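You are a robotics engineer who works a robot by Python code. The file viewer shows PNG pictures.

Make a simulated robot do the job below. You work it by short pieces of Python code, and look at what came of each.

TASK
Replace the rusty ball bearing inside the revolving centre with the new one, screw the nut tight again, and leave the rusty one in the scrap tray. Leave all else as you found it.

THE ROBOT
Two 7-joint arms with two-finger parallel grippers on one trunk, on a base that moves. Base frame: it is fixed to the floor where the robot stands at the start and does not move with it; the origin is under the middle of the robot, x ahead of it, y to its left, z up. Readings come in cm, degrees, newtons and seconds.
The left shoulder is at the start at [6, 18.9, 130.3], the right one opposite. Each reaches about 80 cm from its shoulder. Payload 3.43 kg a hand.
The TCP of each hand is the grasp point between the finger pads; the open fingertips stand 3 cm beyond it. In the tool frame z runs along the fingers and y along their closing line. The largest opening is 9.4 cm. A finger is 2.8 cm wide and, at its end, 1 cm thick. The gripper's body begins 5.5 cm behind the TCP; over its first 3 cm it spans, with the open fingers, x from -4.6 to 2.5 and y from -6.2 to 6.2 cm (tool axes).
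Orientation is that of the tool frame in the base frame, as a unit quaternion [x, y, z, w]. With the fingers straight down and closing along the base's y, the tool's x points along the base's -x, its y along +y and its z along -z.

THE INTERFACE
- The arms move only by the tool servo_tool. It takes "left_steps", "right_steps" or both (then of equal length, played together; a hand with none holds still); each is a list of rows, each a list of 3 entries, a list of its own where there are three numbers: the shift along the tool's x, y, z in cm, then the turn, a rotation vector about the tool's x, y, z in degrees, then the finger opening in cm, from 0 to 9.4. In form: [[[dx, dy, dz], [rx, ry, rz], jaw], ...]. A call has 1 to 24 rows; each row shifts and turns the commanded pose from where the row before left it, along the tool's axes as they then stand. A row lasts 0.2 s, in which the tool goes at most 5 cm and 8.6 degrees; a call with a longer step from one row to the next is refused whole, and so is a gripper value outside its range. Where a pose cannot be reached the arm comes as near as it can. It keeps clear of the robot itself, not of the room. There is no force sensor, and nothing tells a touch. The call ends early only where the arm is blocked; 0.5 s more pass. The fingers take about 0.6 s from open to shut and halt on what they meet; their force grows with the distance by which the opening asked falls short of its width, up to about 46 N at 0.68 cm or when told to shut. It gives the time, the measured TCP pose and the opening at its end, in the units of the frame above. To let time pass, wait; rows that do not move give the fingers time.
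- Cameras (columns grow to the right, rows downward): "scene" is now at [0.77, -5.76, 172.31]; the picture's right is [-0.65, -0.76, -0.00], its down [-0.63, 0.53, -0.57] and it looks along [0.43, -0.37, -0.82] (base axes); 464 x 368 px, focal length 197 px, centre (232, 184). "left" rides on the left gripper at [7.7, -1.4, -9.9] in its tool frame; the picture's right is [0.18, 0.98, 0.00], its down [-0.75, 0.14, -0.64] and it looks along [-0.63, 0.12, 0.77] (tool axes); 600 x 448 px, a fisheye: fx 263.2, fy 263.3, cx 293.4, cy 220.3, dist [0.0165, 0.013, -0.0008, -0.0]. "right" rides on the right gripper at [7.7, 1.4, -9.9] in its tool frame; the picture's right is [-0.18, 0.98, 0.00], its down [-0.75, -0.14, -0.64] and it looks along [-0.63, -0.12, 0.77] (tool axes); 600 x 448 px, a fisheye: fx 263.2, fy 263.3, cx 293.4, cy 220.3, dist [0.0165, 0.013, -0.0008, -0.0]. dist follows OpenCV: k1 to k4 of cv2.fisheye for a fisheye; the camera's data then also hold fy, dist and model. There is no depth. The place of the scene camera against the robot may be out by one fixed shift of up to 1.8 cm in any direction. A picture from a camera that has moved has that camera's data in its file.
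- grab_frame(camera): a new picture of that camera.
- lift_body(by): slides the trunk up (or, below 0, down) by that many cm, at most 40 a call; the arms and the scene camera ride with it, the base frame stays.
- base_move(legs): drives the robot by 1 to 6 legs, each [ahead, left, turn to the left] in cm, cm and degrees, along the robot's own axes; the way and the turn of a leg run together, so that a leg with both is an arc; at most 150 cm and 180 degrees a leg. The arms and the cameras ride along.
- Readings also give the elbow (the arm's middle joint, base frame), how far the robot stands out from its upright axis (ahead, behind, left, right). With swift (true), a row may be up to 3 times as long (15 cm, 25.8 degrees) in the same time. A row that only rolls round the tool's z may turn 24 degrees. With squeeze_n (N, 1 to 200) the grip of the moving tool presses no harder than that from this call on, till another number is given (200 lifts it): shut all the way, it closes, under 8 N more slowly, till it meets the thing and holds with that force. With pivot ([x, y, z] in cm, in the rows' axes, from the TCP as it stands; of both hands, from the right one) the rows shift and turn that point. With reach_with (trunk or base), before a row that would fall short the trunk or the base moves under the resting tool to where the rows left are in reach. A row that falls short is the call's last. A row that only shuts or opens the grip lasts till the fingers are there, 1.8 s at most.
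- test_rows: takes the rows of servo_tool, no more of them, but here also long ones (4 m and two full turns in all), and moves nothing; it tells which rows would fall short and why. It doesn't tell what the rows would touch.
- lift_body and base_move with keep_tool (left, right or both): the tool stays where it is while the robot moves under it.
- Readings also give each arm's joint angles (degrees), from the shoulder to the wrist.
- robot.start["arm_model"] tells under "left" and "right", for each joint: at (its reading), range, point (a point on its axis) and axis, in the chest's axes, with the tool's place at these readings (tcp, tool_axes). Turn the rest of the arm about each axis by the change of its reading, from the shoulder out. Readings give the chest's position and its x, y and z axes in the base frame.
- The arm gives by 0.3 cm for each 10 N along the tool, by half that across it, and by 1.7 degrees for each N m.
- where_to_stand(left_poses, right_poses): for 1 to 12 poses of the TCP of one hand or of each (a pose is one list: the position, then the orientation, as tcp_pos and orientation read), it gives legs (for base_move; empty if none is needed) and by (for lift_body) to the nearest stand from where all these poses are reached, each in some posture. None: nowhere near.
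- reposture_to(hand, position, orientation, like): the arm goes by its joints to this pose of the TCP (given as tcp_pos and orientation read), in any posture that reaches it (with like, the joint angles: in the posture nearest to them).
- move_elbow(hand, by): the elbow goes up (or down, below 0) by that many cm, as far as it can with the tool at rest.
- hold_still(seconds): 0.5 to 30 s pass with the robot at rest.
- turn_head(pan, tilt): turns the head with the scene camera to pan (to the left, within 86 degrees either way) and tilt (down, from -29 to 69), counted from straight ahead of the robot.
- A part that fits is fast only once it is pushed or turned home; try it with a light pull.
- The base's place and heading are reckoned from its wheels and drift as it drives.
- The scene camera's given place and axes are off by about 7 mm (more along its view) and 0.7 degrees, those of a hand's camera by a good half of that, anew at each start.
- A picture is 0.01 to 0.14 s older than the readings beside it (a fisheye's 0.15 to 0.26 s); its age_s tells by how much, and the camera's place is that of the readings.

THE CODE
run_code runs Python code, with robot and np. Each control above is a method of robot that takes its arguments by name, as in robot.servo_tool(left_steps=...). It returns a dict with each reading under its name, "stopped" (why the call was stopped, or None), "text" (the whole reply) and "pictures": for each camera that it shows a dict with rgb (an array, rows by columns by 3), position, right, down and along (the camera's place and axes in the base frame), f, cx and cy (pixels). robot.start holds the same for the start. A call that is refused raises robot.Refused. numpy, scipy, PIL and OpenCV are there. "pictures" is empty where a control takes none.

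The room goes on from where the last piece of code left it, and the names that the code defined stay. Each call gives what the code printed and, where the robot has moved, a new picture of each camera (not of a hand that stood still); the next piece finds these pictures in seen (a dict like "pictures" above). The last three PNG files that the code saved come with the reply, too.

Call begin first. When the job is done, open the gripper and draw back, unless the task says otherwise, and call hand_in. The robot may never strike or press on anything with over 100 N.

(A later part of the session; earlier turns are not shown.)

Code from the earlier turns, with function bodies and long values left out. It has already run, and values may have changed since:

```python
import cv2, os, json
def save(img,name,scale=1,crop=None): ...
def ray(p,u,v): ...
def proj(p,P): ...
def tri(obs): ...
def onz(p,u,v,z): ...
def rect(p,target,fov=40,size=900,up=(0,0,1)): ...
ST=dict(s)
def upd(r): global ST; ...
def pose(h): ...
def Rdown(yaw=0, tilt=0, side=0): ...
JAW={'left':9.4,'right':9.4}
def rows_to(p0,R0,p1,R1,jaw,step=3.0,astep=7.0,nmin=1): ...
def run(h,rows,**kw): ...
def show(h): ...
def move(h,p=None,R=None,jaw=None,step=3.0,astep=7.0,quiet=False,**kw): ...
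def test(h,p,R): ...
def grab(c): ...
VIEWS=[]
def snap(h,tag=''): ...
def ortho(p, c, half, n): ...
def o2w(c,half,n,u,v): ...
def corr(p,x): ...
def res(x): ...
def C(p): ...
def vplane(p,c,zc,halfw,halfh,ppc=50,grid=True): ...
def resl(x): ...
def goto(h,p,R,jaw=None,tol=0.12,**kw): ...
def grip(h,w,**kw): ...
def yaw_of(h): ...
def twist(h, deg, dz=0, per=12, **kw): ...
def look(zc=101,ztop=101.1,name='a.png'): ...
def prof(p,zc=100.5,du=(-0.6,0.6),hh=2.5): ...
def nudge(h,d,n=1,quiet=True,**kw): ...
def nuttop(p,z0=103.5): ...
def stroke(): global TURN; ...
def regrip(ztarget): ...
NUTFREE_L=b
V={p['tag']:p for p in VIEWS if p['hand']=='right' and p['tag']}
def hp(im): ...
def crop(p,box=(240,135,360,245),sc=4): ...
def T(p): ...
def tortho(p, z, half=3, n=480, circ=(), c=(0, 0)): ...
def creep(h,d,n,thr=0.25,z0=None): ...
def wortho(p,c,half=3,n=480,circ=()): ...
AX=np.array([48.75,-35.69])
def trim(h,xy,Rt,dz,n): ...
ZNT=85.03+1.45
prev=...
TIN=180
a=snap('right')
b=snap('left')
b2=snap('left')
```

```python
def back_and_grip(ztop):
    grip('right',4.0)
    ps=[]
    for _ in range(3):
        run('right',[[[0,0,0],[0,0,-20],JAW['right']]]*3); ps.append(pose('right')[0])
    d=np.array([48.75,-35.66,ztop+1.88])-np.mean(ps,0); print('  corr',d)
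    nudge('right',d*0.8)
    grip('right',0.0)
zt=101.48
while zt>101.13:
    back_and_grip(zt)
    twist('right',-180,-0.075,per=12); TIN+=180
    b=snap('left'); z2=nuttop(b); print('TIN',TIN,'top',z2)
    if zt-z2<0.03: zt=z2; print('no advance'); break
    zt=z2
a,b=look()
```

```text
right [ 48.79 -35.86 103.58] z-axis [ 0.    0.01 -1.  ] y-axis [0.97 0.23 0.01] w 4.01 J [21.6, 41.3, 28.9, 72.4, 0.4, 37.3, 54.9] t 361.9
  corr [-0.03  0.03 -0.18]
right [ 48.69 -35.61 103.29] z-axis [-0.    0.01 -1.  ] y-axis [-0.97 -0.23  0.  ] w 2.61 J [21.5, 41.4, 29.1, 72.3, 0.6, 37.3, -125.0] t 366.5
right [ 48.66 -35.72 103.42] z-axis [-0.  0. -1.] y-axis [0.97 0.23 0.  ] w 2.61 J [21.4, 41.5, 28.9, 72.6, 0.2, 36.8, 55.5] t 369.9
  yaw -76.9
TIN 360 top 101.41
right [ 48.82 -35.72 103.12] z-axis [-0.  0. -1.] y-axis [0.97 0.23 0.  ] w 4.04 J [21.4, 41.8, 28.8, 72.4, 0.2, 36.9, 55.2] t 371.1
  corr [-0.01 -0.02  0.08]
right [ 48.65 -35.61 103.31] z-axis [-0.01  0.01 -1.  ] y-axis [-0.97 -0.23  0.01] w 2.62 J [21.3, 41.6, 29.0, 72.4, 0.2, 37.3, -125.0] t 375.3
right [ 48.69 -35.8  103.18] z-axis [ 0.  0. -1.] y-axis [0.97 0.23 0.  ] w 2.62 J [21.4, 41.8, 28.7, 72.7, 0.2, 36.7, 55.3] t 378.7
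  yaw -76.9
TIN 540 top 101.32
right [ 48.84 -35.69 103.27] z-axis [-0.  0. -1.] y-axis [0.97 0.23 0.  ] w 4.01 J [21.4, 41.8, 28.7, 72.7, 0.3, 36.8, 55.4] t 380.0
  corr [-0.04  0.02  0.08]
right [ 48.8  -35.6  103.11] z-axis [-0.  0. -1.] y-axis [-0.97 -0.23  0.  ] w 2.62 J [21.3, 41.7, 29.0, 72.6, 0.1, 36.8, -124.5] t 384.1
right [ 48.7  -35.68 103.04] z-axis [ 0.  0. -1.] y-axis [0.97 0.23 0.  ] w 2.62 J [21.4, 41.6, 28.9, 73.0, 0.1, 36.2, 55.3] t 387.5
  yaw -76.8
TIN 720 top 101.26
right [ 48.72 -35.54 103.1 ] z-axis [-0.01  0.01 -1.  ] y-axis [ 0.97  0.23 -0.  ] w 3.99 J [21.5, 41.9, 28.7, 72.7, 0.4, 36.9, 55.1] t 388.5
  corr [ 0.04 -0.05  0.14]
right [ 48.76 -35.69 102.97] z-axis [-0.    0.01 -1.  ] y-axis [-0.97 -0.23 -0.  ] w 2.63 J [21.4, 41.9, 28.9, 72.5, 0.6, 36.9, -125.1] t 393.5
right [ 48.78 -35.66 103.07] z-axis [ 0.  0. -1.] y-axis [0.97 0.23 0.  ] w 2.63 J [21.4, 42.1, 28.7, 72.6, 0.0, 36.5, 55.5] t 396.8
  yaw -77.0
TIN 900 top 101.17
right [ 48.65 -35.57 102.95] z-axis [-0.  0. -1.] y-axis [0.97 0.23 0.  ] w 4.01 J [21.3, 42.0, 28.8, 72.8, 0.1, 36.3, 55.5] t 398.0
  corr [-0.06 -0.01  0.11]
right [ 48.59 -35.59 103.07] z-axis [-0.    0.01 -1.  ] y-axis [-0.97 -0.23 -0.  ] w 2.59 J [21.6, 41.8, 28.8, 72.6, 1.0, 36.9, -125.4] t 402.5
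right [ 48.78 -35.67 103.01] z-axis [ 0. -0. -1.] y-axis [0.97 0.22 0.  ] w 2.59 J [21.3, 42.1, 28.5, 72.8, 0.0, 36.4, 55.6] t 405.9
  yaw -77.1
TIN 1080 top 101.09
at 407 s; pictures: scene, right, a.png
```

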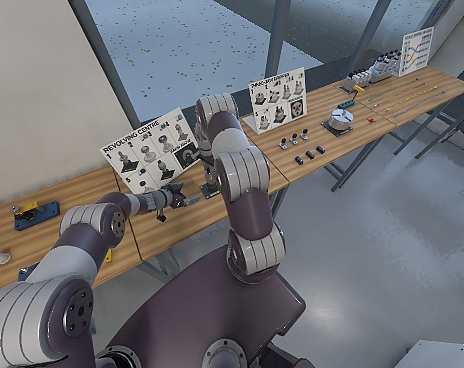

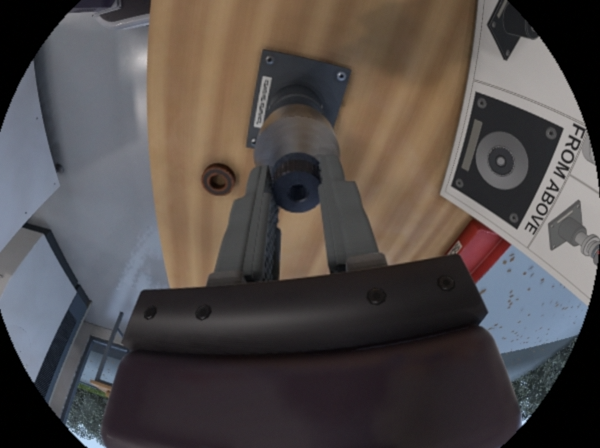

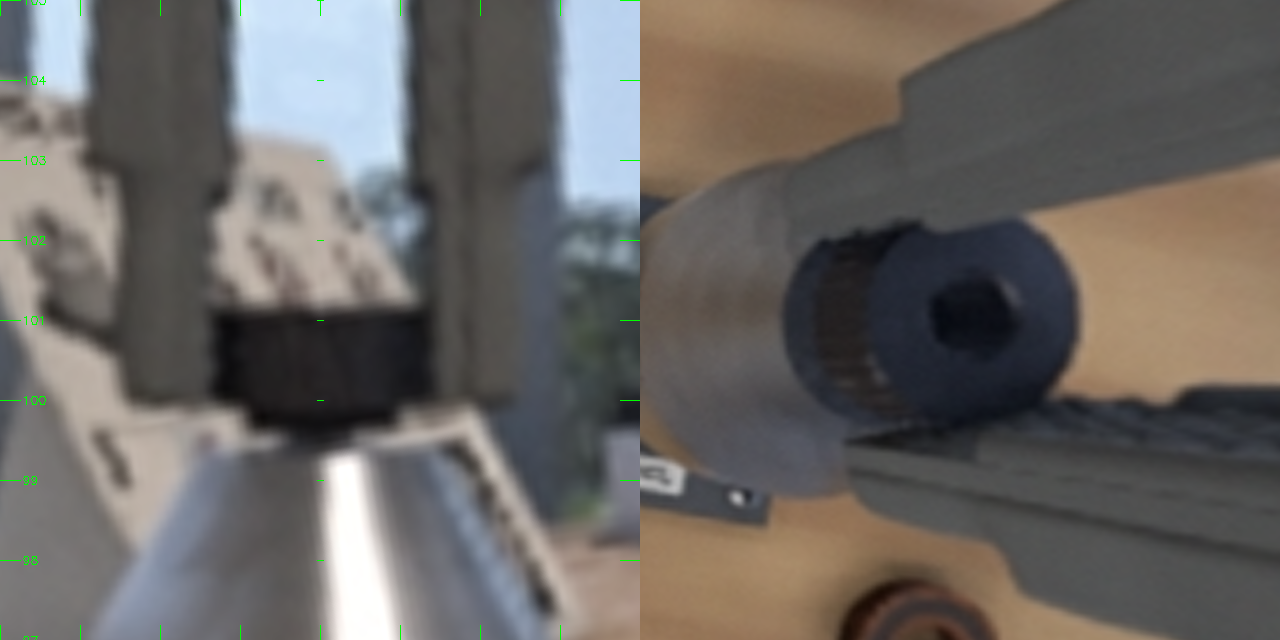

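```python
def knurl(p,ztop=1.88):
    ang=np.radians(np.arange(-45,45,0.25)); zz=np.linspace(ztop+0.0,ztop+1.1,40)
    A,Z=np.meshgrid(ang,zz)
    P=np.stack([1.33*np.cos(A),1.33*np.sin(A),Z],-1)
    m=proj(T(p),P.reshape(-1,3)).reshape(*A.shape,2).astype(np.float32)
    im=cv2.remap(p['rgb'],m[...,0],m[...,1],cv2.INTER_CUBIC)
    g=im[8:30].astype(float).mean((0,2)); g-=cv2.GaussianBlur(g[None],(0,0),24)[0]; g*=np.hanning(len(g))
    return im,g,ang
im,g,ang=knurl(a)
Ns=np.arange(20,70); amp=[abs((g*np.exp(-1j*n*ang)).sum()) for n in Ns]; NK=Ns[np.argmax(amp)]; print('ribs',NK,max(amp),np.median(amp))
def kphase(p):
    im,g,ang=knurl(p); c=(g*np.exp(-1j*NK*ang)).sum(); return np.degrees(np.angle(c))/NK,abs(c),im
back_and_grip(zt)
twist('right',-180,-0.075,per=12); TIN+=180
b=snap('left'); zt=nuttop(b); print('TIN',TIN,'top',zt)
back_and_grip(zt)
twist('right',-60,-0.02,per=10); TIN+=60
y0=yaw_of('right'); strips=[]; cmd=0
def tsteps(n,st):
    global cmd,TIN
    for i in range(n):
        run('right',[[[0,0,0.0004*st],[0,0,st/2],0.0]]*2); cmd+=st; TIN+=st
        p=snap('right'); ph,am,im=kphase(p); strips.append(im)
        print(TIN,'lag %.1f'%(yaw_of('right')-(y0-cmd)),'phase %.1f amp %.0f'%(ph,am),ST['right_gripper_width'],pose('right')[0])
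tsteps(12,7)
save(np.clip(np.vstack(strips)*3.0,0,255).astype(np.uint8),'a.png',2)
```

```text
ribs 27 128.83898512464677 31.092723283712253
right [ 48.73 -35.5  102.82] z-axis [-0.  0. -1.] y-axis [ 0.97  0.23 -0.  ] w 4.04 J [21.2, 42.1, 28.6, 72.8, 0.1, 36.4, 55.5] t 407.9
  corr [ 0.1  -0.06  0.09]
right [ 48.69 -35.59 103.08] z-axis [-0.01  0.   -1.  ] y-axis [-0.97 -0.23  0.01] w 2.61 J [21.5, 42.4, 28.5, 72.1, 0.2, 37.4, -124.7] t 412.1
right [ 48.77 -35.58 102.94] z-axis [ 0.    0.01 -1.  ] y-axis [0.97 0.23 0.  ] w 2.61 J [21.5, 42.2, 28.6, 72.7, 0.6, 36.4, 54.9] t 415.5
  yaw -76.9
TIN 1260 top 101.01
right [ 48.7  -35.63 102.88] z-axis [ 0.    0.01 -1.  ] y-axis [0.97 0.23 0.  ] w 4.02 J [21.5, 42.3, 28.6, 72.7, 0.6, 36.5, 55.0] t 416.8
  corr [-0.06 -0.02  0.06]
right [ 48.75 -35.62 102.9 ] z-axis [ 0.    0.01 -1.  ] y-axis [-0.97 -0.23 -0.  ] w 2.6 J [21.6, 42.3, 28.7, 72.4, 0.7, 36.5, -125.2] t 421.0
right [ 48.71 -35.6  102.87] z-axis [ 0.  0. -1.] y-axis [-0.69  0.73  0.  ] w 2.6 J [21.5, 42.1, 28.8, 72.8, 0.4, 36.0, -65.2] t 422.6
  yaw 43.4
1327 lag -0.2 phase -1.5 amp 109 2.6 [ 48.72 -35.6  102.87]
1334 lag -0.1 phase -1.2 amp 117 2.6 [ 48.72 -35.6  102.87]
1341 lag -0.3 phase -1.2 amp 112 2.6 [ 48.72 -35.6  102.87]
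1348 lag -0.4 phase -1.7 amp 89 2.6 [ 48.72 -35.59 102.86]
1355 lag -0.4 phase -1.0 amp 85 2.6 [ 48.72 -35.59 102.86]
1362 lag -0.3 phase -1.3 amp 105 2.6 [ 48.72 -35.59 102.86]
1369 lag -0.3 phase -1.3 amp 78 2.6 [ 48.72 -35.58 102.86]
1376 lag -0.1 phase -1.4 amp 91 2.6 [ 48.73 -35.58 102.85]
1383 lag -0.0 phase -1.6 amp 117 2.6 [ 48.73 -35.58 102.85]
1390 lag -0.0 phase -1.4 amp 116 2.6 [ 48.73 -35.58 102.85]
1397 lag 0.1 phase -1.7 amp 114 2.6 [ 48.7  -35.69 102.74]
1404 lag -0.0 phase -1.8 amp 111 2.6 [ 48.71 -35.69 102.74]
at 437 s; pictures: scene, right, a.png
```

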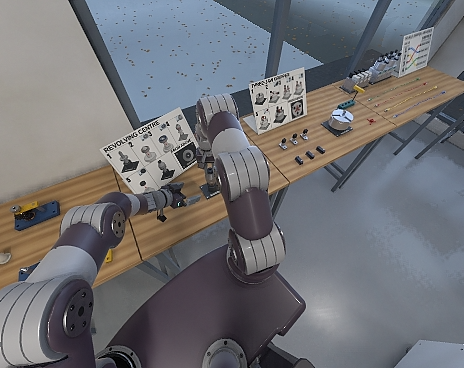

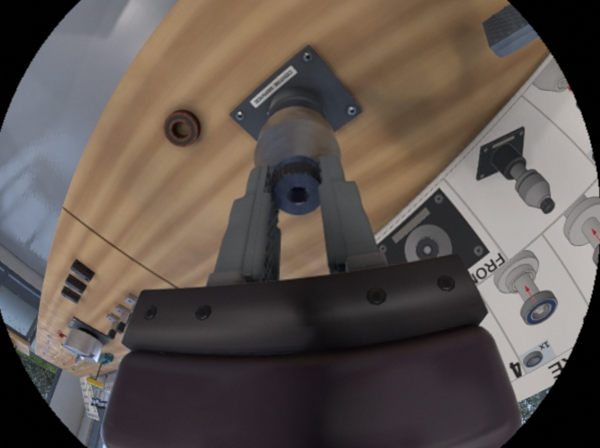

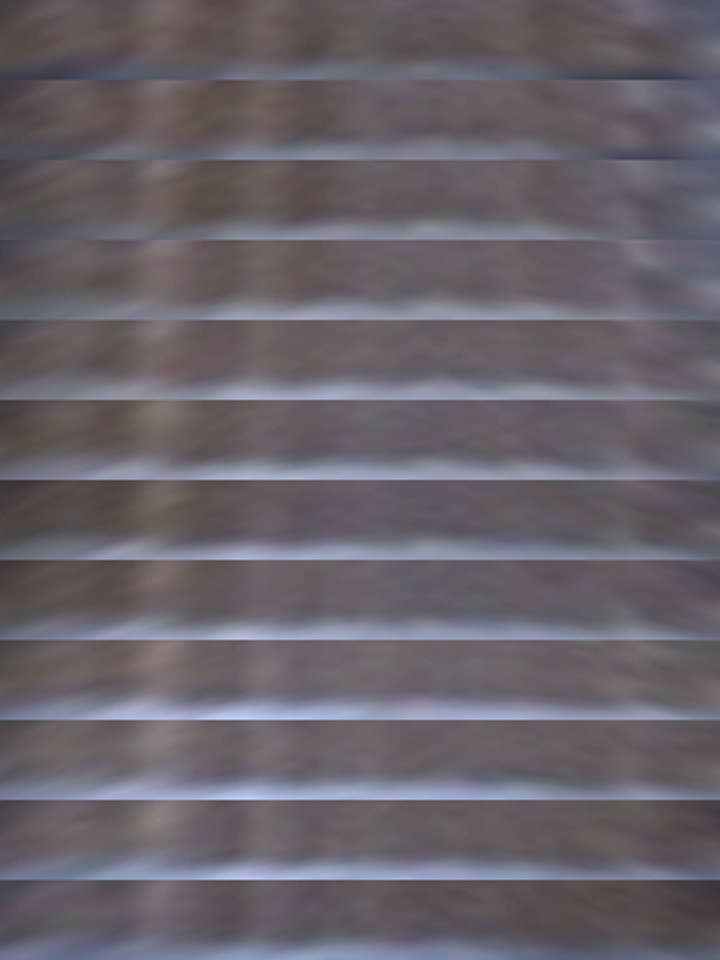

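```python
strips=[]
tsteps(12,5)
save(np.clip(np.vstack(strips)*3.0,0,255).astype(np.uint8),'a.png',2)
b=snap('left'); print(nuttop(b)); show('right')
```

```text
1409 lag 0.0 phase -2.0 amp 87 2.6 [ 48.71 -35.69 102.74]
1414 lag -0.1 phase -2.0 amp 122 2.6 [ 48.71 -35.68 102.74]
1419 lag 0.1 phase -1.7 amp 127 2.6 [ 48.72 -35.68 102.74]
1424 lag 0.1 phase -1.4 amp 115 2.6 [ 48.72 -35.68 102.73]
1429 lag 0.2 phase -1.2 amp 140 2.6 [ 48.71 -35.68 102.73]
1434 lag 0.5 phase -1.2 amp 152 2.6 [ 48.72 -35.68 102.73]
1439 lag 0.4 phase -0.9 amp 115 2.6 [ 48.72 -35.69 102.73]
1444 lag -0.0 phase 0.2 amp 84 2.6 [ 48.72 -35.7  102.73]
1449 lag 0.9 phase 5.3 amp 149 2.65 [ 48.73 -35.82 102.82]
1454 lag 0.2 phase -1.3 amp 112 2.68 [ 48.72 -35.85 102.85]
1459 lag 0.4 phase 3.8 amp 111 2.69 [ 48.73 -35.79 102.85]
1464 lag -0.1 phase -2.9 amp 103 2.71 [ 48.71 -35.83 102.87]
100.95
right [ 48.71 -35.83 102.87] z-axis [-0.    0.01 -1.  ] y-axis [ 0.98 -0.19 -0.  ] w 2.71 J [21.5, 42.6, 28.3, 72.5, 0.4, 36.7, 78.9] t 451.5
at 451 s; pictures: scene, right, a.png
```

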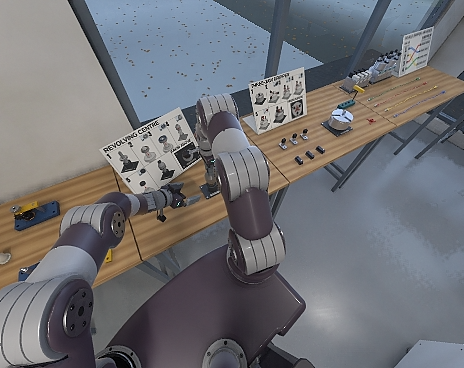

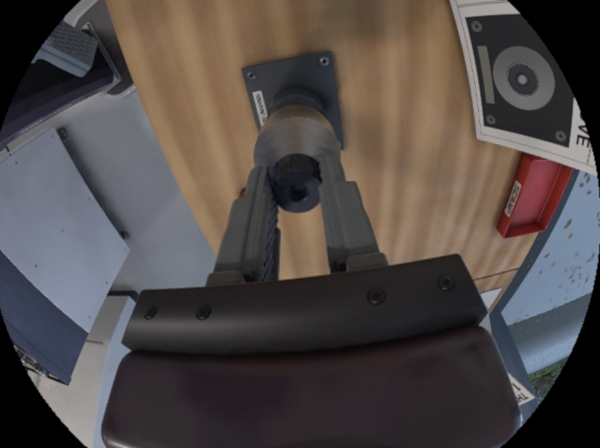

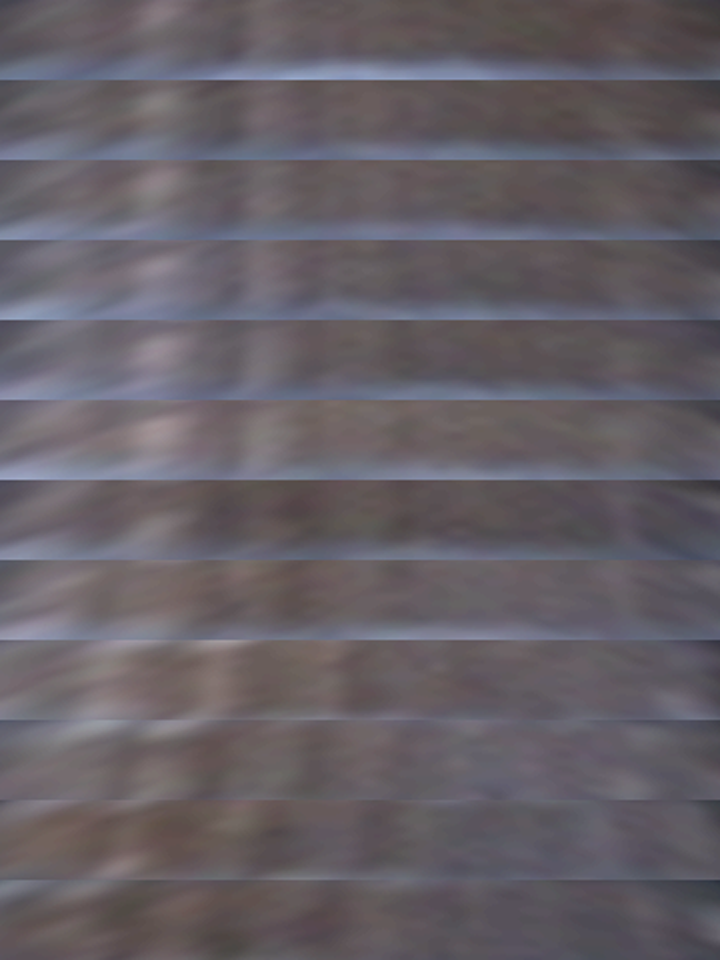

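```python
grip('right',4.0)
twist('right',60,0,per=20)
goto('right',[48.75,-35.68,102.8],Rdown(-41,0))
grip('right',0.0)
y0=yaw_of('right'); strips=[]; cmd=0
p=snap('right'); print(kphase(p)[:2]); strips.append(kphase(p)[2])
tsteps(9,4)
save(np.clip(np.vstack(strips)*3.0,0,255).astype(np.uint8),'a.png',2)
grip('right',4.2)
move('right',[*AX,108],Rdown(-77,0),step=1.5)
a=snap('right'); b=snap('left'); print(nuttop(b))
save(np.hstack([vplane(C(b),AX,97.5,4,5,80),vplane(C(VIEWS[10]),AX,97.5,4,5,80)]),'b.png'); print(VIEWS[10]['tag'],VIEWS[10]['hand'])
```

```text
right [ 48.85 -35.78 102.9 ] z-axis [-0.    0.01 -1.  ] y-axis [ 0.98 -0.19 -0.  ] w 4.08 J [21.5, 42.6, 28.2, 72.5, 0.5, 36.9, 78.8] t 452.2
right [ 48.71 -35.72 102.97] z-axis [ 0.  0. -1.] y-axis [0.65 0.76 0.  ] w 4.08 J [21.6, 42.3, 28.4, 72.7, 0.4, 36.6, 18.7] t 453.2
  yaw -40.6
right [ 48.57 -35.51 102.8 ] z-axis [-0. -0. -1.] y-axis [ 0.65  0.76 -0.  ] w 4.08 J [21.2, 42.2, 28.7, 73.0, -0.6, 36.0, 20.2] t 455.1
right [ 48.71 -35.76 102.71] z-axis [-0. -0. -1.] y-axis [ 0.65  0.76 -0.  ] w 2.66 J [21.3, 42.4, 28.6, 72.8, -0.5, 36.2, 20.0] t 455.6
(np.float64(-3.641452960536922), np.float64(163.54925035953693))
1468 lag 0.1 phase 1.6 amp 104 2.64 [ 48.74 -35.79 102.72]
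1472 lag 0.5 phase 5.2 amp 106 2.63 [ 48.71 -35.74 102.73]
1476 lag 1.2 phase -4.7 amp 143 2.61 [ 48.75 -35.8  102.73]
1480 lag 0.8 phase -0.1 amp 135 2.65 [ 48.75 -35.79 102.73]
1484 lag 1.0 phase 5.2 amp 123 2.66 [ 48.7  -35.66 102.76]
1488 lag 0.4 phase -5.0 amp 140 2.68 [ 48.68 -35.62 102.76]
1492 lag 0.3 phase 0.5 amp 121 2.68 [ 48.68 -35.62 102.77]
1496 lag 0.4 phase 5.0 amp 157 2.63 [ 48.69 -35.63 102.77]
1500 lag 0.3 phase -4.4 amp 173 2.64 [ 48.79 -35.59 102.78]
right [ 48.81 -35.59 102.77] z-axis [-0. -0. -1.] y-axis [ 0.97  0.22 -0.  ] w 4.23 J [21.3, 42.3, 28.5, 72.7, -0.2, 36.4, 55.8] t 467.9
right [ 48.58 -35.7  108.1 ] z-axis [-0.  0. -1.] y-axis [ 0.97  0.22 -0.  ] w 4.23 J [21.4, 35.9, 26.9, 75.8, -0.2, 41.4, 55.7] t 469.2
100.93
hover left
at 470 s; pictures: scene, right, a.png, b.png
```

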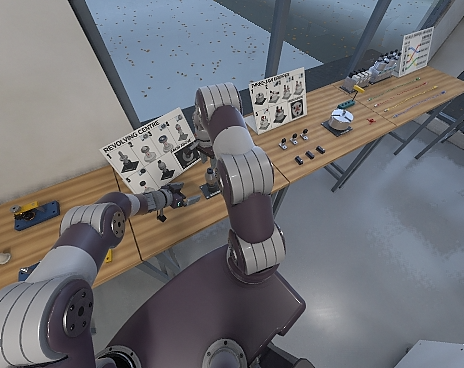

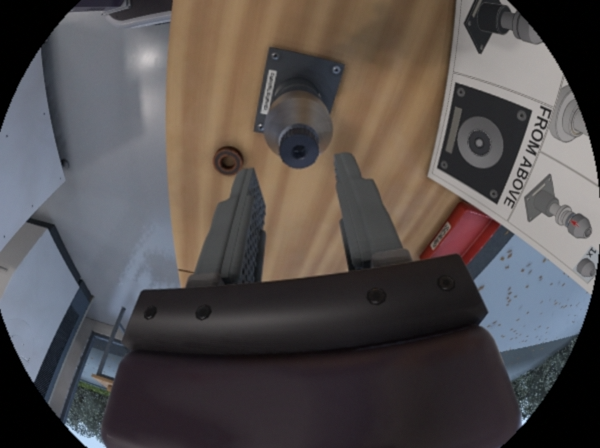

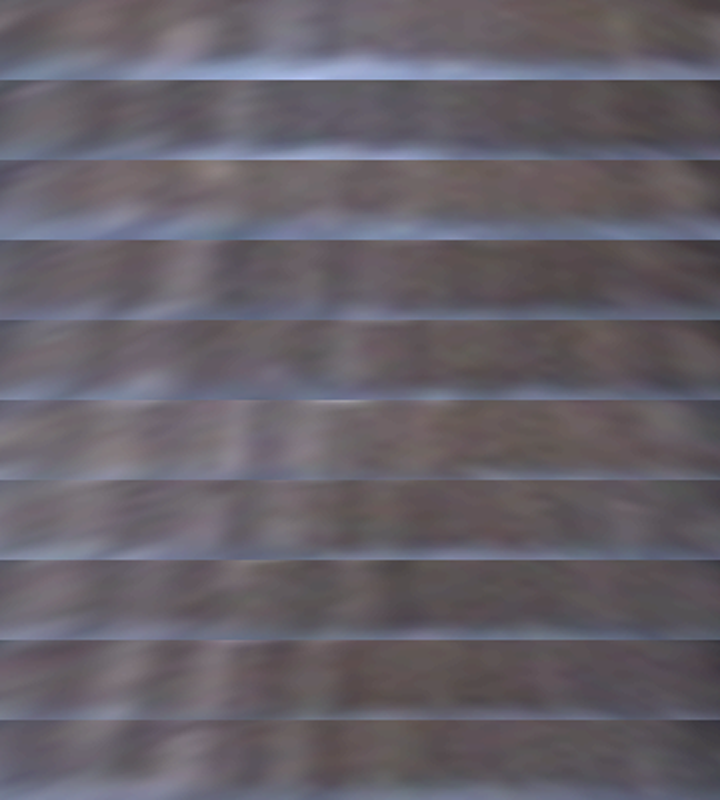

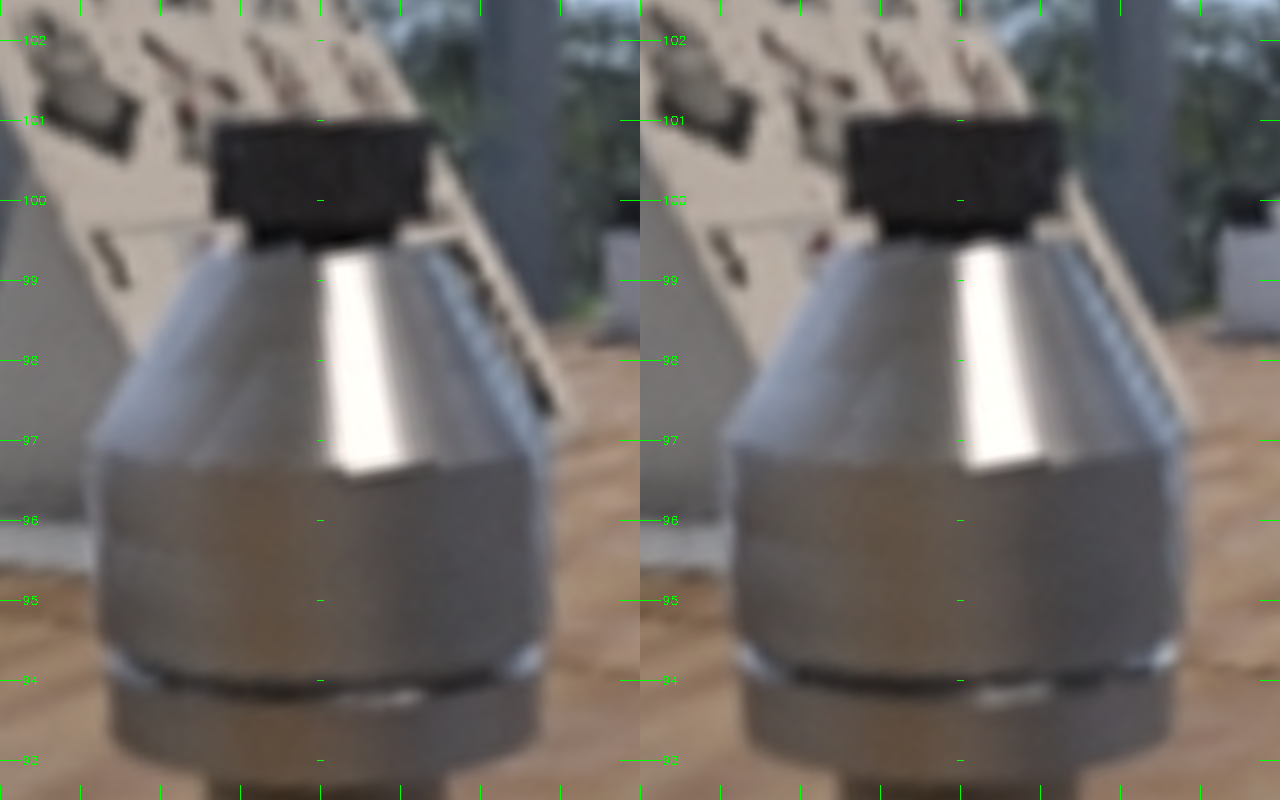

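```python
move('right',[*AX,110],Rdown(0,0),astep=8,jaw=5.8)
move('left',[42,-2,110],Rdown(-60,40))
move('left',[32,8,114],Rdown(0,0))
save(np.hstack([ortho(C(V[t]),[82,-56,87.3],11,440) for t in('y60','y-125','tiltA')]),'a.png')
r=upd(robot.turn_head(pan=-15,tilt=69))
print(r['text'])
```

```text
right [ 48.75 -35.67 110.04] z-axis [ 0. -0. -1.] y-axis [-0.01  1.   -0.  ] w 5.82 J [21.4, 34.0, 25.8, 76.2, -0.1, 43.7, -22.0] t 472.6
left [ 42.12  -1.79 109.88] z-axis [ 0.32 -0.56 -0.76] y-axis [ 0.87  0.5  -0.  ] w 9.39 J [-17.1, 1.7, 66.2, 88.1, -74.9, -27.5, 37.6] t 474.8
left [ 34.52   5.49 113.26] z-axis [ 0.14 -0.1  -0.98] y-axis [ 0.25  0.97 -0.07] w 9.39 J [-23.5, 29.3, -10.6, 143.4, -163.9, -8.4, 173.6] t 477.3
time_s: 478.6
left_tcp_pos: [34.49, 5.5, 113.27]
left_orientation: [0.122, 0.989, -0.043, 0.075]
left_gripper_width: 9.39
left_joint angles: [-23.5, 29.2, -10.6, 143.5, -163.9, -8.4, 173.7]
left_elbow: [20.65, 12.61, 158.1]
right_tcp_pos: [48.83, -35.7, 109.97]
right_orientation: [-0.004, 1.0, 0.0, 0.002]
right_gripper_width: 5.82
right_joint angles: [21.5, 35.1, 25.7, 76.1, -0.1, 42.8, -21.9]
right_elbow: [29.18, -27.71, 147.98]
trunk travel left (down, up): [-87.5, 11.5]
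robot x, y, heading: [0.15, -0.02, -0.1]
stands out: [53.9, 23.0, 27.4, 40.6]
chest position: [0.21, -0.13, 130.18]
chest axes: [[1.0, 0.0, -0.0017], [0.0, 1.0, 0.0009], [0.0017, -0.0009, 1.0]]
head pan, tilt: [-15.1, 68.7]
at 479 s; pictures: scene, right, left, a.png
```

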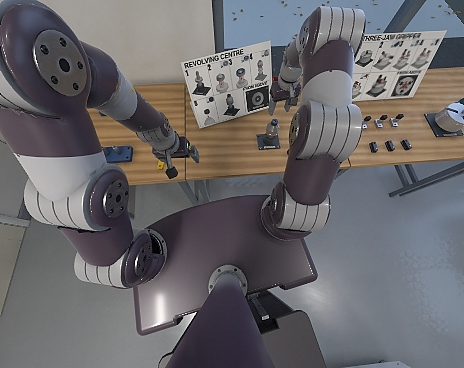

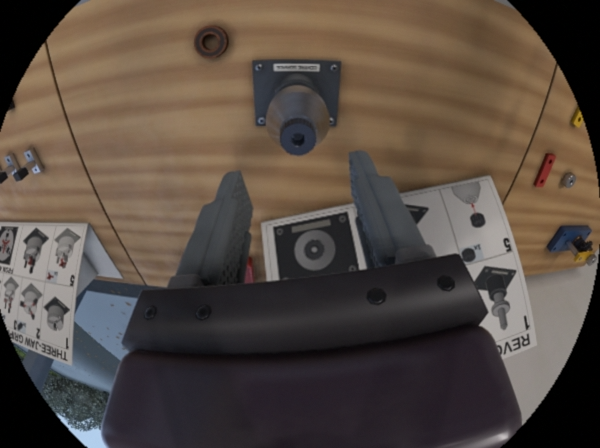

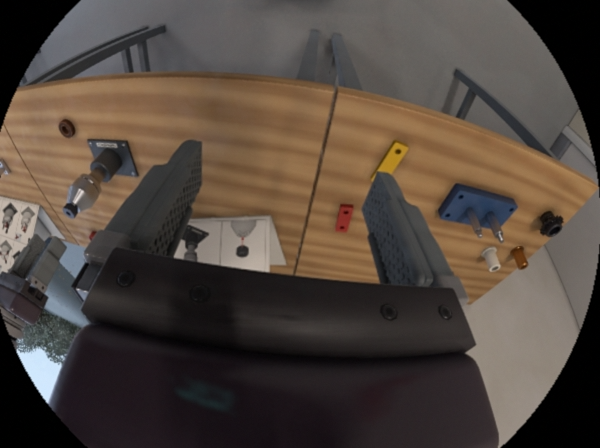

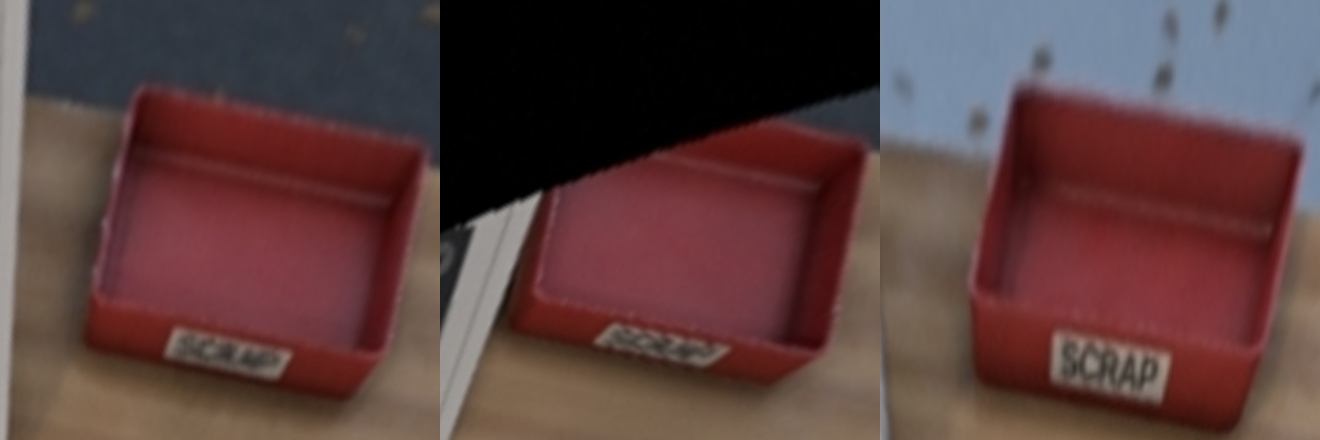

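```python
TRAY=np.array([82.0,-58.0])
try:
    r=upd(robot.reposture_to(hand='left',position=[32,14,122],orientation=[0,1,0,0],like=[-10,10,10,120,0,40,10])); show('left')
except robot.Refused as e: print('refused',e)
TH=28
move('right',[39.5,-44.6,108],Rdown(0,0))
goto('right',[39.5,-44.6,96],Rdown(0,0),step=2.5)
c=snap('right','rusthover')
save(wortho(c,[39.5,-44.6,86.23],circ=(1,2.1)),'a.png')
test('right',[38.9,-44.6,88.5],Rdown(0,TH))
q=Rdown(-10,TH).as_quat().tolist()
print(robot.where_to_stand(right_poses=[[81,-58,89]+q,[81,-58,100]+q])['text'])
```

```text
left [ 31.98  13.96 122.  ] z-axis [-0. -0. -1.] y-axis [ 0.  1. -0.] w 9.39 J [-10.4, 12.4, -13.5, 142.1, 0.1, 39.1, 10.1] t 482.1
right [ 39.27 -44.81 108.24] z-axis [-0. -0. -1.] y-axis [-0.  1.  0.] w 5.82 J [37.8, 29.7, 30.4, 84.0, -0.1, 35.9, -37.8] t 483.7
right [ 39.41 -44.66  95.94] z-axis [ 0.  0. -1.] y-axis [-0.  1.  0.] w 5.82 J [37.6, 46.9, 34.2, 74.6, 0.2, 24.1, -38.0] t 486.3
every row is in reach
legs: [[22.5, -22.5, 0.0]]
by: -10.0
at 487 s; pictures: scene, right, left, a.png
```

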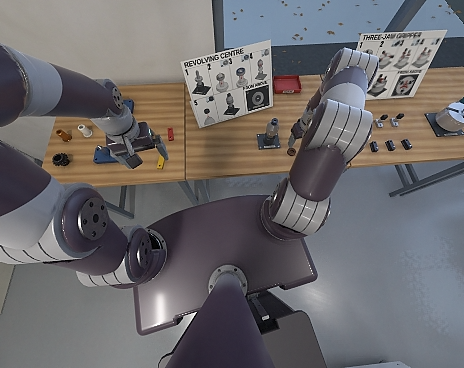

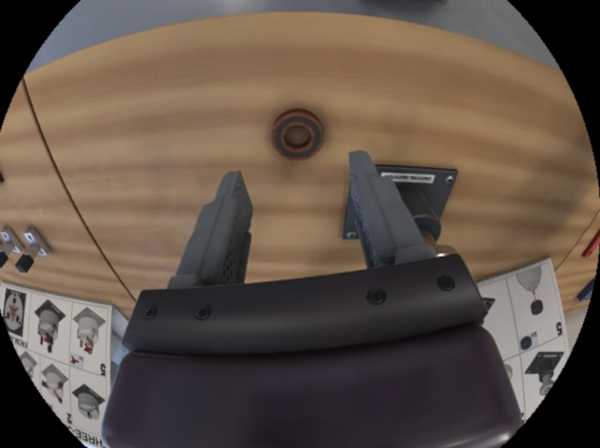

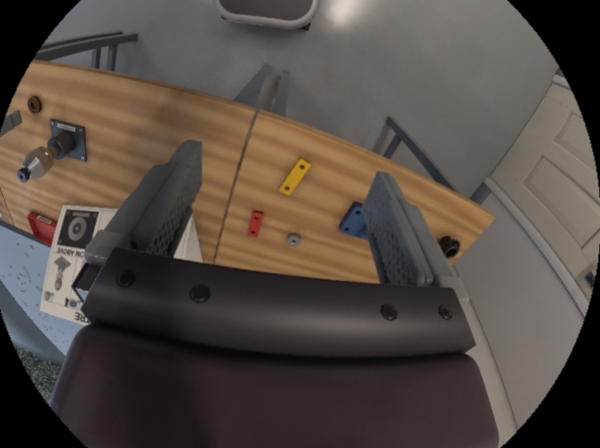

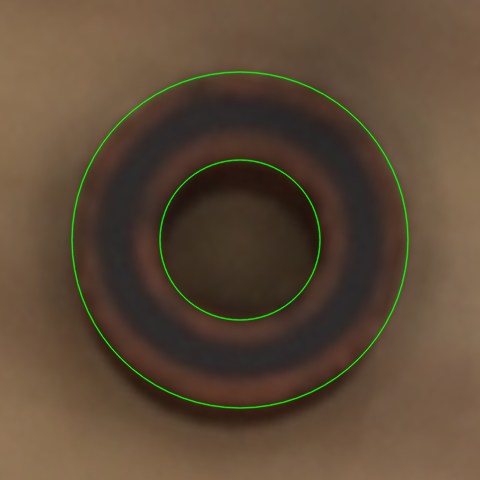

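```python
move('right',[38.85,-44.6,94],Rdown(0,TH),astep=5)
goto('right',[38.85,-44.6,89.4],Rdown(0,TH),step=1.5)
zc=trim('right',[38.85,-44.6],Rdown(0,TH),-0.2,3)
nudge('right',[0,0,88.5-zc],quiet=False)
c0=snap('right')
grip('right',0.0,squeeze_n=40)
ZPICK=pose('right')[0][2]
nudge('right',[0,0,3],n=4,quiet=False)
c1=snap('right')
save(np.hstack([crop(c0,(230,120,370,250)),crop(c1,(230,120,370,250))]),'a.png')
```

```text
right [ 39.07 -44.56  93.94] z-axis [ 0.47 -0.01 -0.88] y-axis [-0.01  1.   -0.01] w 5.82 J [47.6, 23.9, 88.8, 41.9, 75.4, 20.7, -119.0] t 489.0
right [ 38.8  -44.67  89.35] z-axis [ 0.47  0.   -0.88] y-axis [0. 1. 0.] w 5.82 J [47.9, 36.6, 85.2, 36.1, 83.4, 20.5, -127.2] t 492.0
mean [ 38.83 -44.63  88.85] sd [0.07 0.02 0.03] rot err [ 0.15 -0.09 -0.19] -> corr [0.02 0.03 0.  ]
right [ 38.86 -44.7   88.53] z-axis [ 0.47 -0.01 -0.88] y-axis [ 0.    1.   -0.01] w 5.82 J [47.8, 38.5, 86.6, 32.8, 84.9, 20.3, -128.8] t 494.9
right [ 38.93 -44.56  88.45] z-axis [ 0.47 -0.01 -0.88] y-axis [ 0.    1.   -0.01] w 4.07 J [47.7, 38.7, 86.2, 33.0, 84.7, 20.2, -128.5] t 496.1
right [ 38.88 -44.61  91.43] z-axis [ 0.47 -0.01 -0.88] y-axis [ 0.    1.   -0.01] w 4.06 J [47.7, 31.0, 86.5, 39.5, 82.0, 20.3, -125.5] t 497.3
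at 498 s; pictures: scene, right, a.png
```

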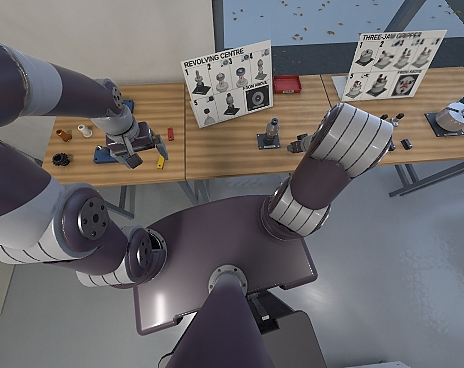

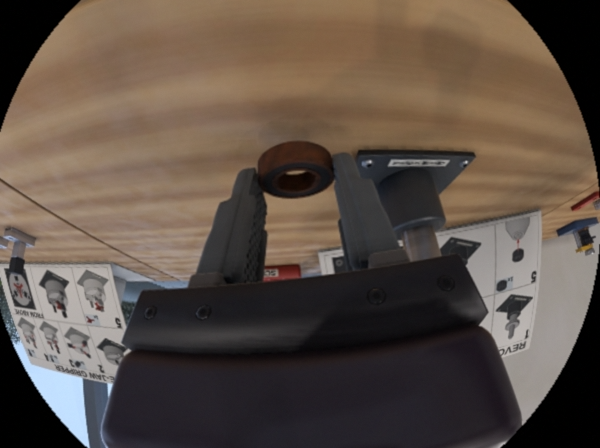

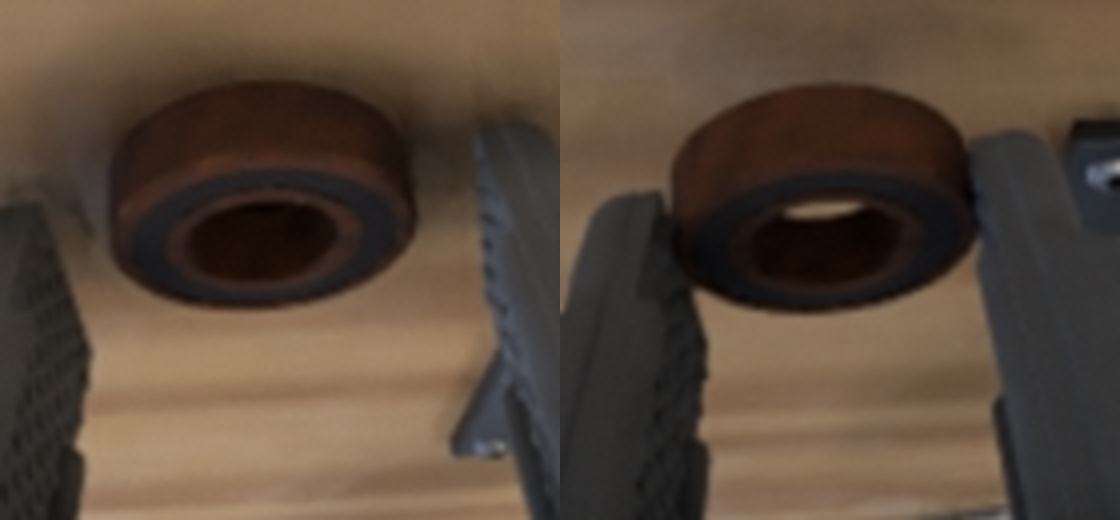

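```python
move('right',[39,-44.6,108],Rdown(-10,TH),step=2.5)
move('right',[52,-27,113],Rdown(-10,TH),step=2.5)
r=upd(robot.turn_head(pan=-85,tilt=62))
sc=r['pictures']['scene'] if 'scene' in r['pictures'] else grab('scene')
im=cv2.resize(sc['rgb'],None,fx=2.2,fy=2.2,interpolation=cv2.INTER_CUBIC)
for X in range(-80,61,20):
    for Y in range(-120,1,20):
        u,v=proj(sc,[X,Y,0])[0]*2.2
        if 0<u<1020 and 0<v<800: cv2.circle(im,(int(u),int(v)),3,(0,255,0),-1); cv2.putText(im,f'{X},{Y}',(int(u)+3,int(v)-3),0,0.35,(0,255,0),1)
save(im,'a.png')
```

```text
right [ 38.98 -44.61 107.93] z-axis [ 0.47 -0.08 -0.88] y-axis [ 0.17  0.99 -0.  ] w 4.06 J [45.9, 3.4, 66.7, 80.4, 71.1, 17.2, -103.0] t 499.6
right [ 51.89 -26.88 113.09] z-axis [ 0.46 -0.08 -0.88] y-axis [0.18 0.98 0.  ] w 4.06 J [9.8, 31.1, 9.0, 111.8, 68.5, -0.1, -68.2] t 501.9
at 504 s; pictures: scene, right, a.png
```

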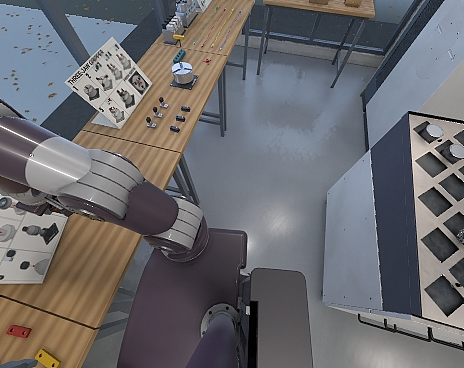

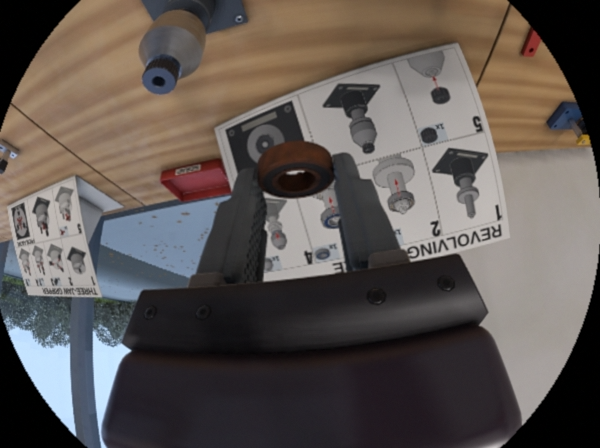

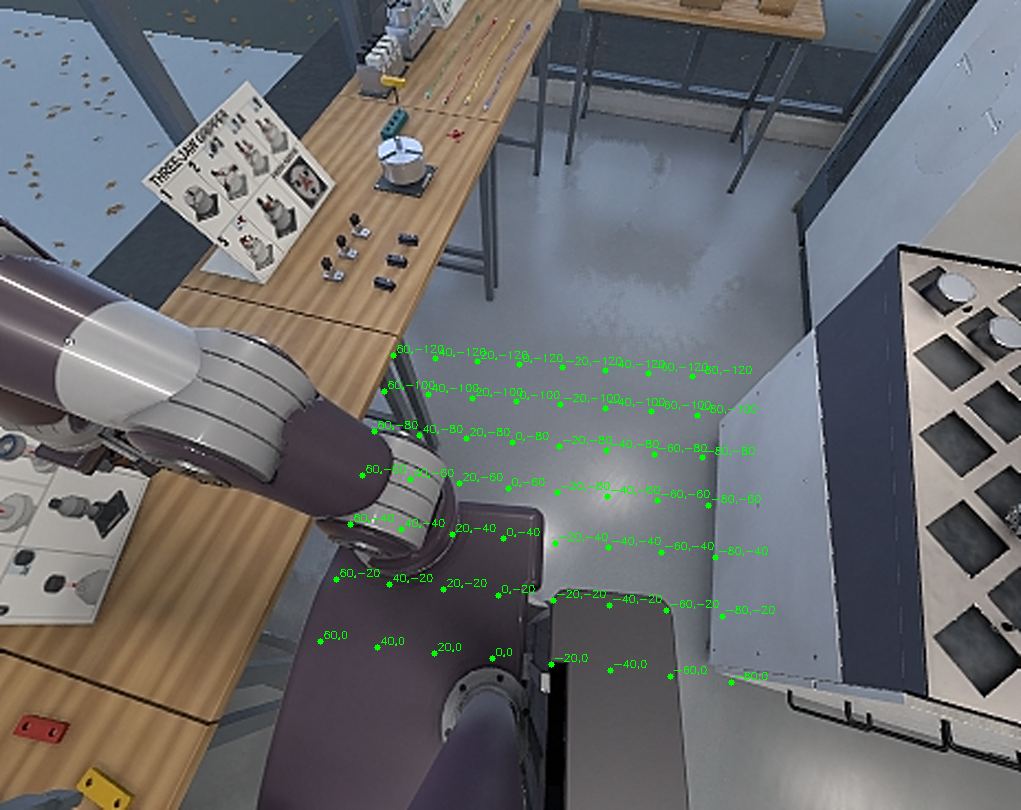

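```python
upd(robot.turn_head(pan=0,tilt=50))
r=upd(robot.base_move(legs=[[0,0,-10],[0,-24,0],[14,0,0]]))
print(r['stopped'],r['text'])
show('right')
```

```text
None time_s: 509.8
left_tcp_pos: [43.39, -17.68, 121.97]
left_orientation: [0.086, 0.996, 0.0, -0.001]
left_gripper_width: 9.39
left_joint angles: [-10.6, 12.4, -13.6, 142.3, 0.1, 39.0, 10.4]
left_elbow: [24.65, -10.82, 161.3]
right_tcp_pos: [56.3, -61.39, 113.16]
right_orientation: [0.168, 0.956, -0.04, 0.239]
right_gripper_width: 4.06
right_joint angles: [9.8, 32.1, 7.1, 112.8, 68.6, 0.0, -68.2]
right_elbow: [31.89, -52.58, 153.69]
trunk travel left (down, up): [-87.2, 11.8]
robot x, y, heading: [9.43, -26.37, -10.0]
stands out: [55.2, 24.7, 26.5, 31.5]
chest position: [9.72, -26.3, 129.98]
chest axes: [[0.9856, -0.1689, -0.002], [0.1689, 0.9856, 0.0003], [0.0019, -0.0007, 1.0]]
head pan, tilt: [0.0, 50.0]
right [ 56.3  -61.39 113.16] z-axis [ 0.44 -0.16 -0.88] y-axis [0.34 0.94 0.  ] w 4.06 J [9.8, 32.1, 7.1, 112.8, 68.6, 0.0, -68.2] t 509.8
at 510 s; pictures: scene, right, left
```

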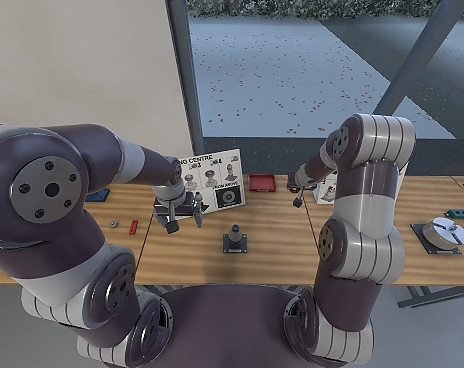

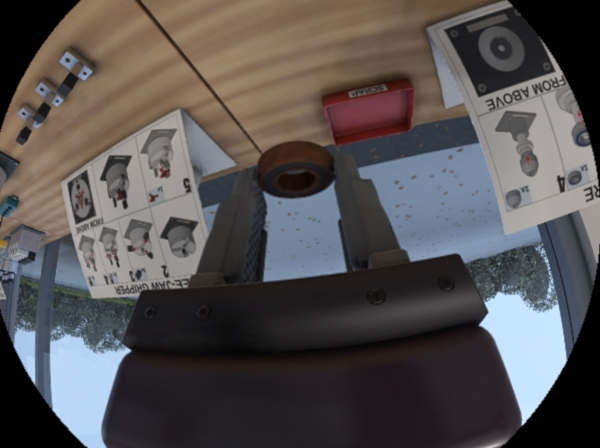

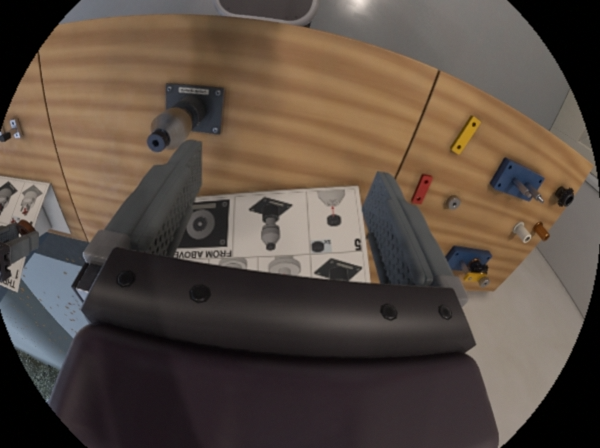

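```python
r=upd(robot.lift_body(by=-12)); print(r['stopped'])
move('right',[68,-56,101],Rdown(-10,TH),step=2.5)
c=snap('right','trayview')
save(wortho(c,[82,-58,87.4],10,600,circ=(2.1,)),'a.png')
test('right',[80.3,-57.7,96],Rdown(-10,TH))
test('right',[80.3,-57.7,88.5],Rdown(-10,TH))
```

```text
None
right [ 67.9  -56.09 100.86] z-axis [ 0.46 -0.08 -0.89] y-axis [ 0.17  0.98 -0.01] w 4.06 J [0.7, 56.2, -14.9, 96.4, 0.0, 14.6, -0.6] t 514.8
every row is in reach
right hand would fall short: row 8 (row 8: the arm is stretched; short by 1.6 cm and 0.0 degrees; the last pose is in reach with the trunk moved by -10.0 cm; with reach_with the robot looks for a place from which the rows are in reach)
at 515 s; pictures: scene, right, left, a.png
```

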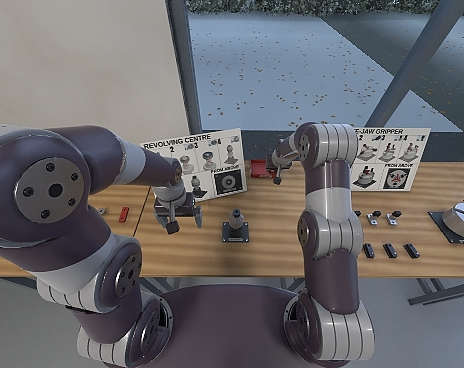

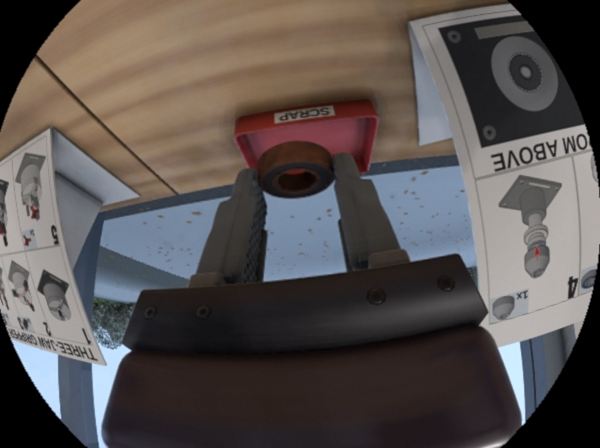

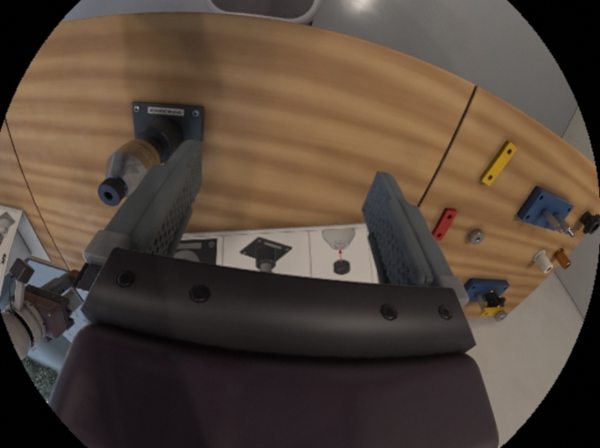

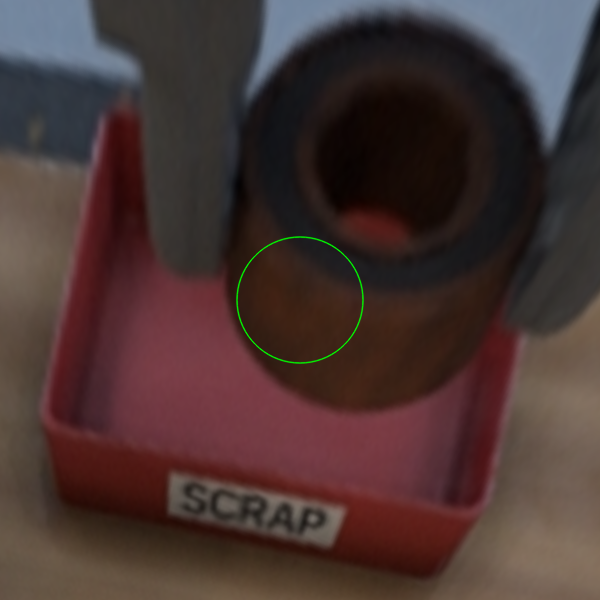

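```python
p,R=pose('left'); move('left',p+[2,2,9],R)
move('right',[67,-56,106],Rdown(-10,TH))
r=upd(robot.lift_body(by=-7)); print(r['stopped'])
r=upd(robot.base_move(legs=[[2.5,0,0]])); print(r['stopped'],r['robot x, y, heading']); show('right'); show('left')
test('right',[80.6,-57.7,88.3],Rdown(-10,TH))
```

```text
left [ 44.83 -16.02 116.95] z-axis [-0.  0. -1.] y-axis [ 0.17  0.98 -0.  ] w 9.39 J [-6.4, 12.7, -27.5, 139.1, 0.1, 55.7, 6.2] t 516.6
right [ 67.18 -55.89 106.17] z-axis [ 0.47 -0.07 -0.88] y-axis [0.17 0.99 0.01] w 4.06 J [0.9, 49.6, -16.0, 98.7, 1.7, 19.6, -2.1] t 517.4
None
None [11.79, -26.35, -9.7]
right [ 69.69 -56.31  99.16] z-axis [ 0.47 -0.07 -0.88] y-axis [0.17 0.99 0.01] w 4.06 J [1.0, 48.2, -13.5, 97.7, 1.8, 19.4, -2.3] t 520.2
left [ 47.31 -16.62 109.96] z-axis [ 0. -0. -1.] y-axis [0.17 0.98 0.  ] w 9.39 J [-6.4, 12.7, -27.5, 139.6, 0.0, 54.9, 6.3] t 520.2
every row is in reach
at 520 s; pictures: scene, right, left
```

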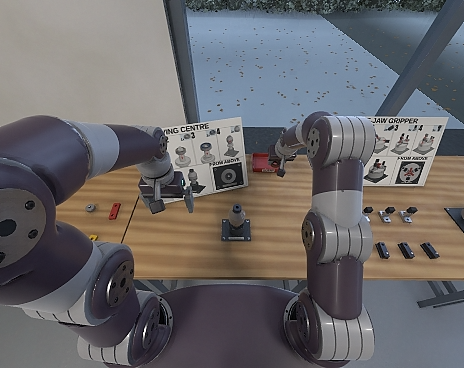

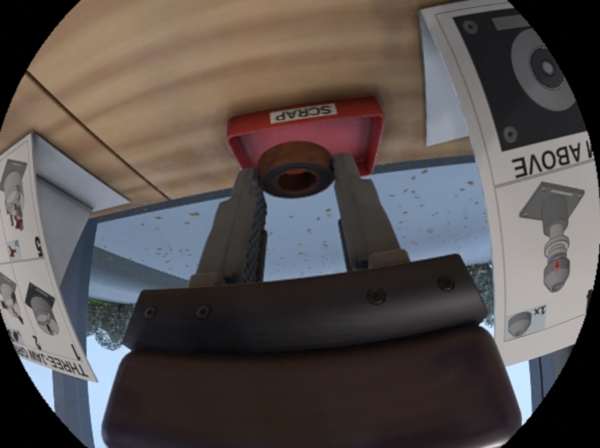

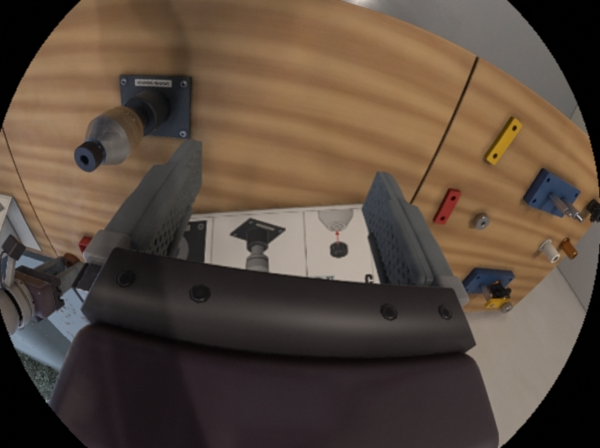

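```python
goto('right',[80.9,-57.75,93],Rdown(-10,TH),step=2)
c=snap('right','trayview2')
save(wortho(c,[81.7,-57.9,87.4],10,600,circ=(2.1,)),'a.png')
```

```text
right [ 80.95 -57.71  93.16] z-axis [ 0.46 -0.08 -0.89] y-axis [ 0.17  0.98 -0.  ] w 4.06 J [0.1, 78.9, -16.9, 50.9, -0.2, 39.3, 0.1] t 523.2
at 524 s; pictures: scene, right, a.png
```

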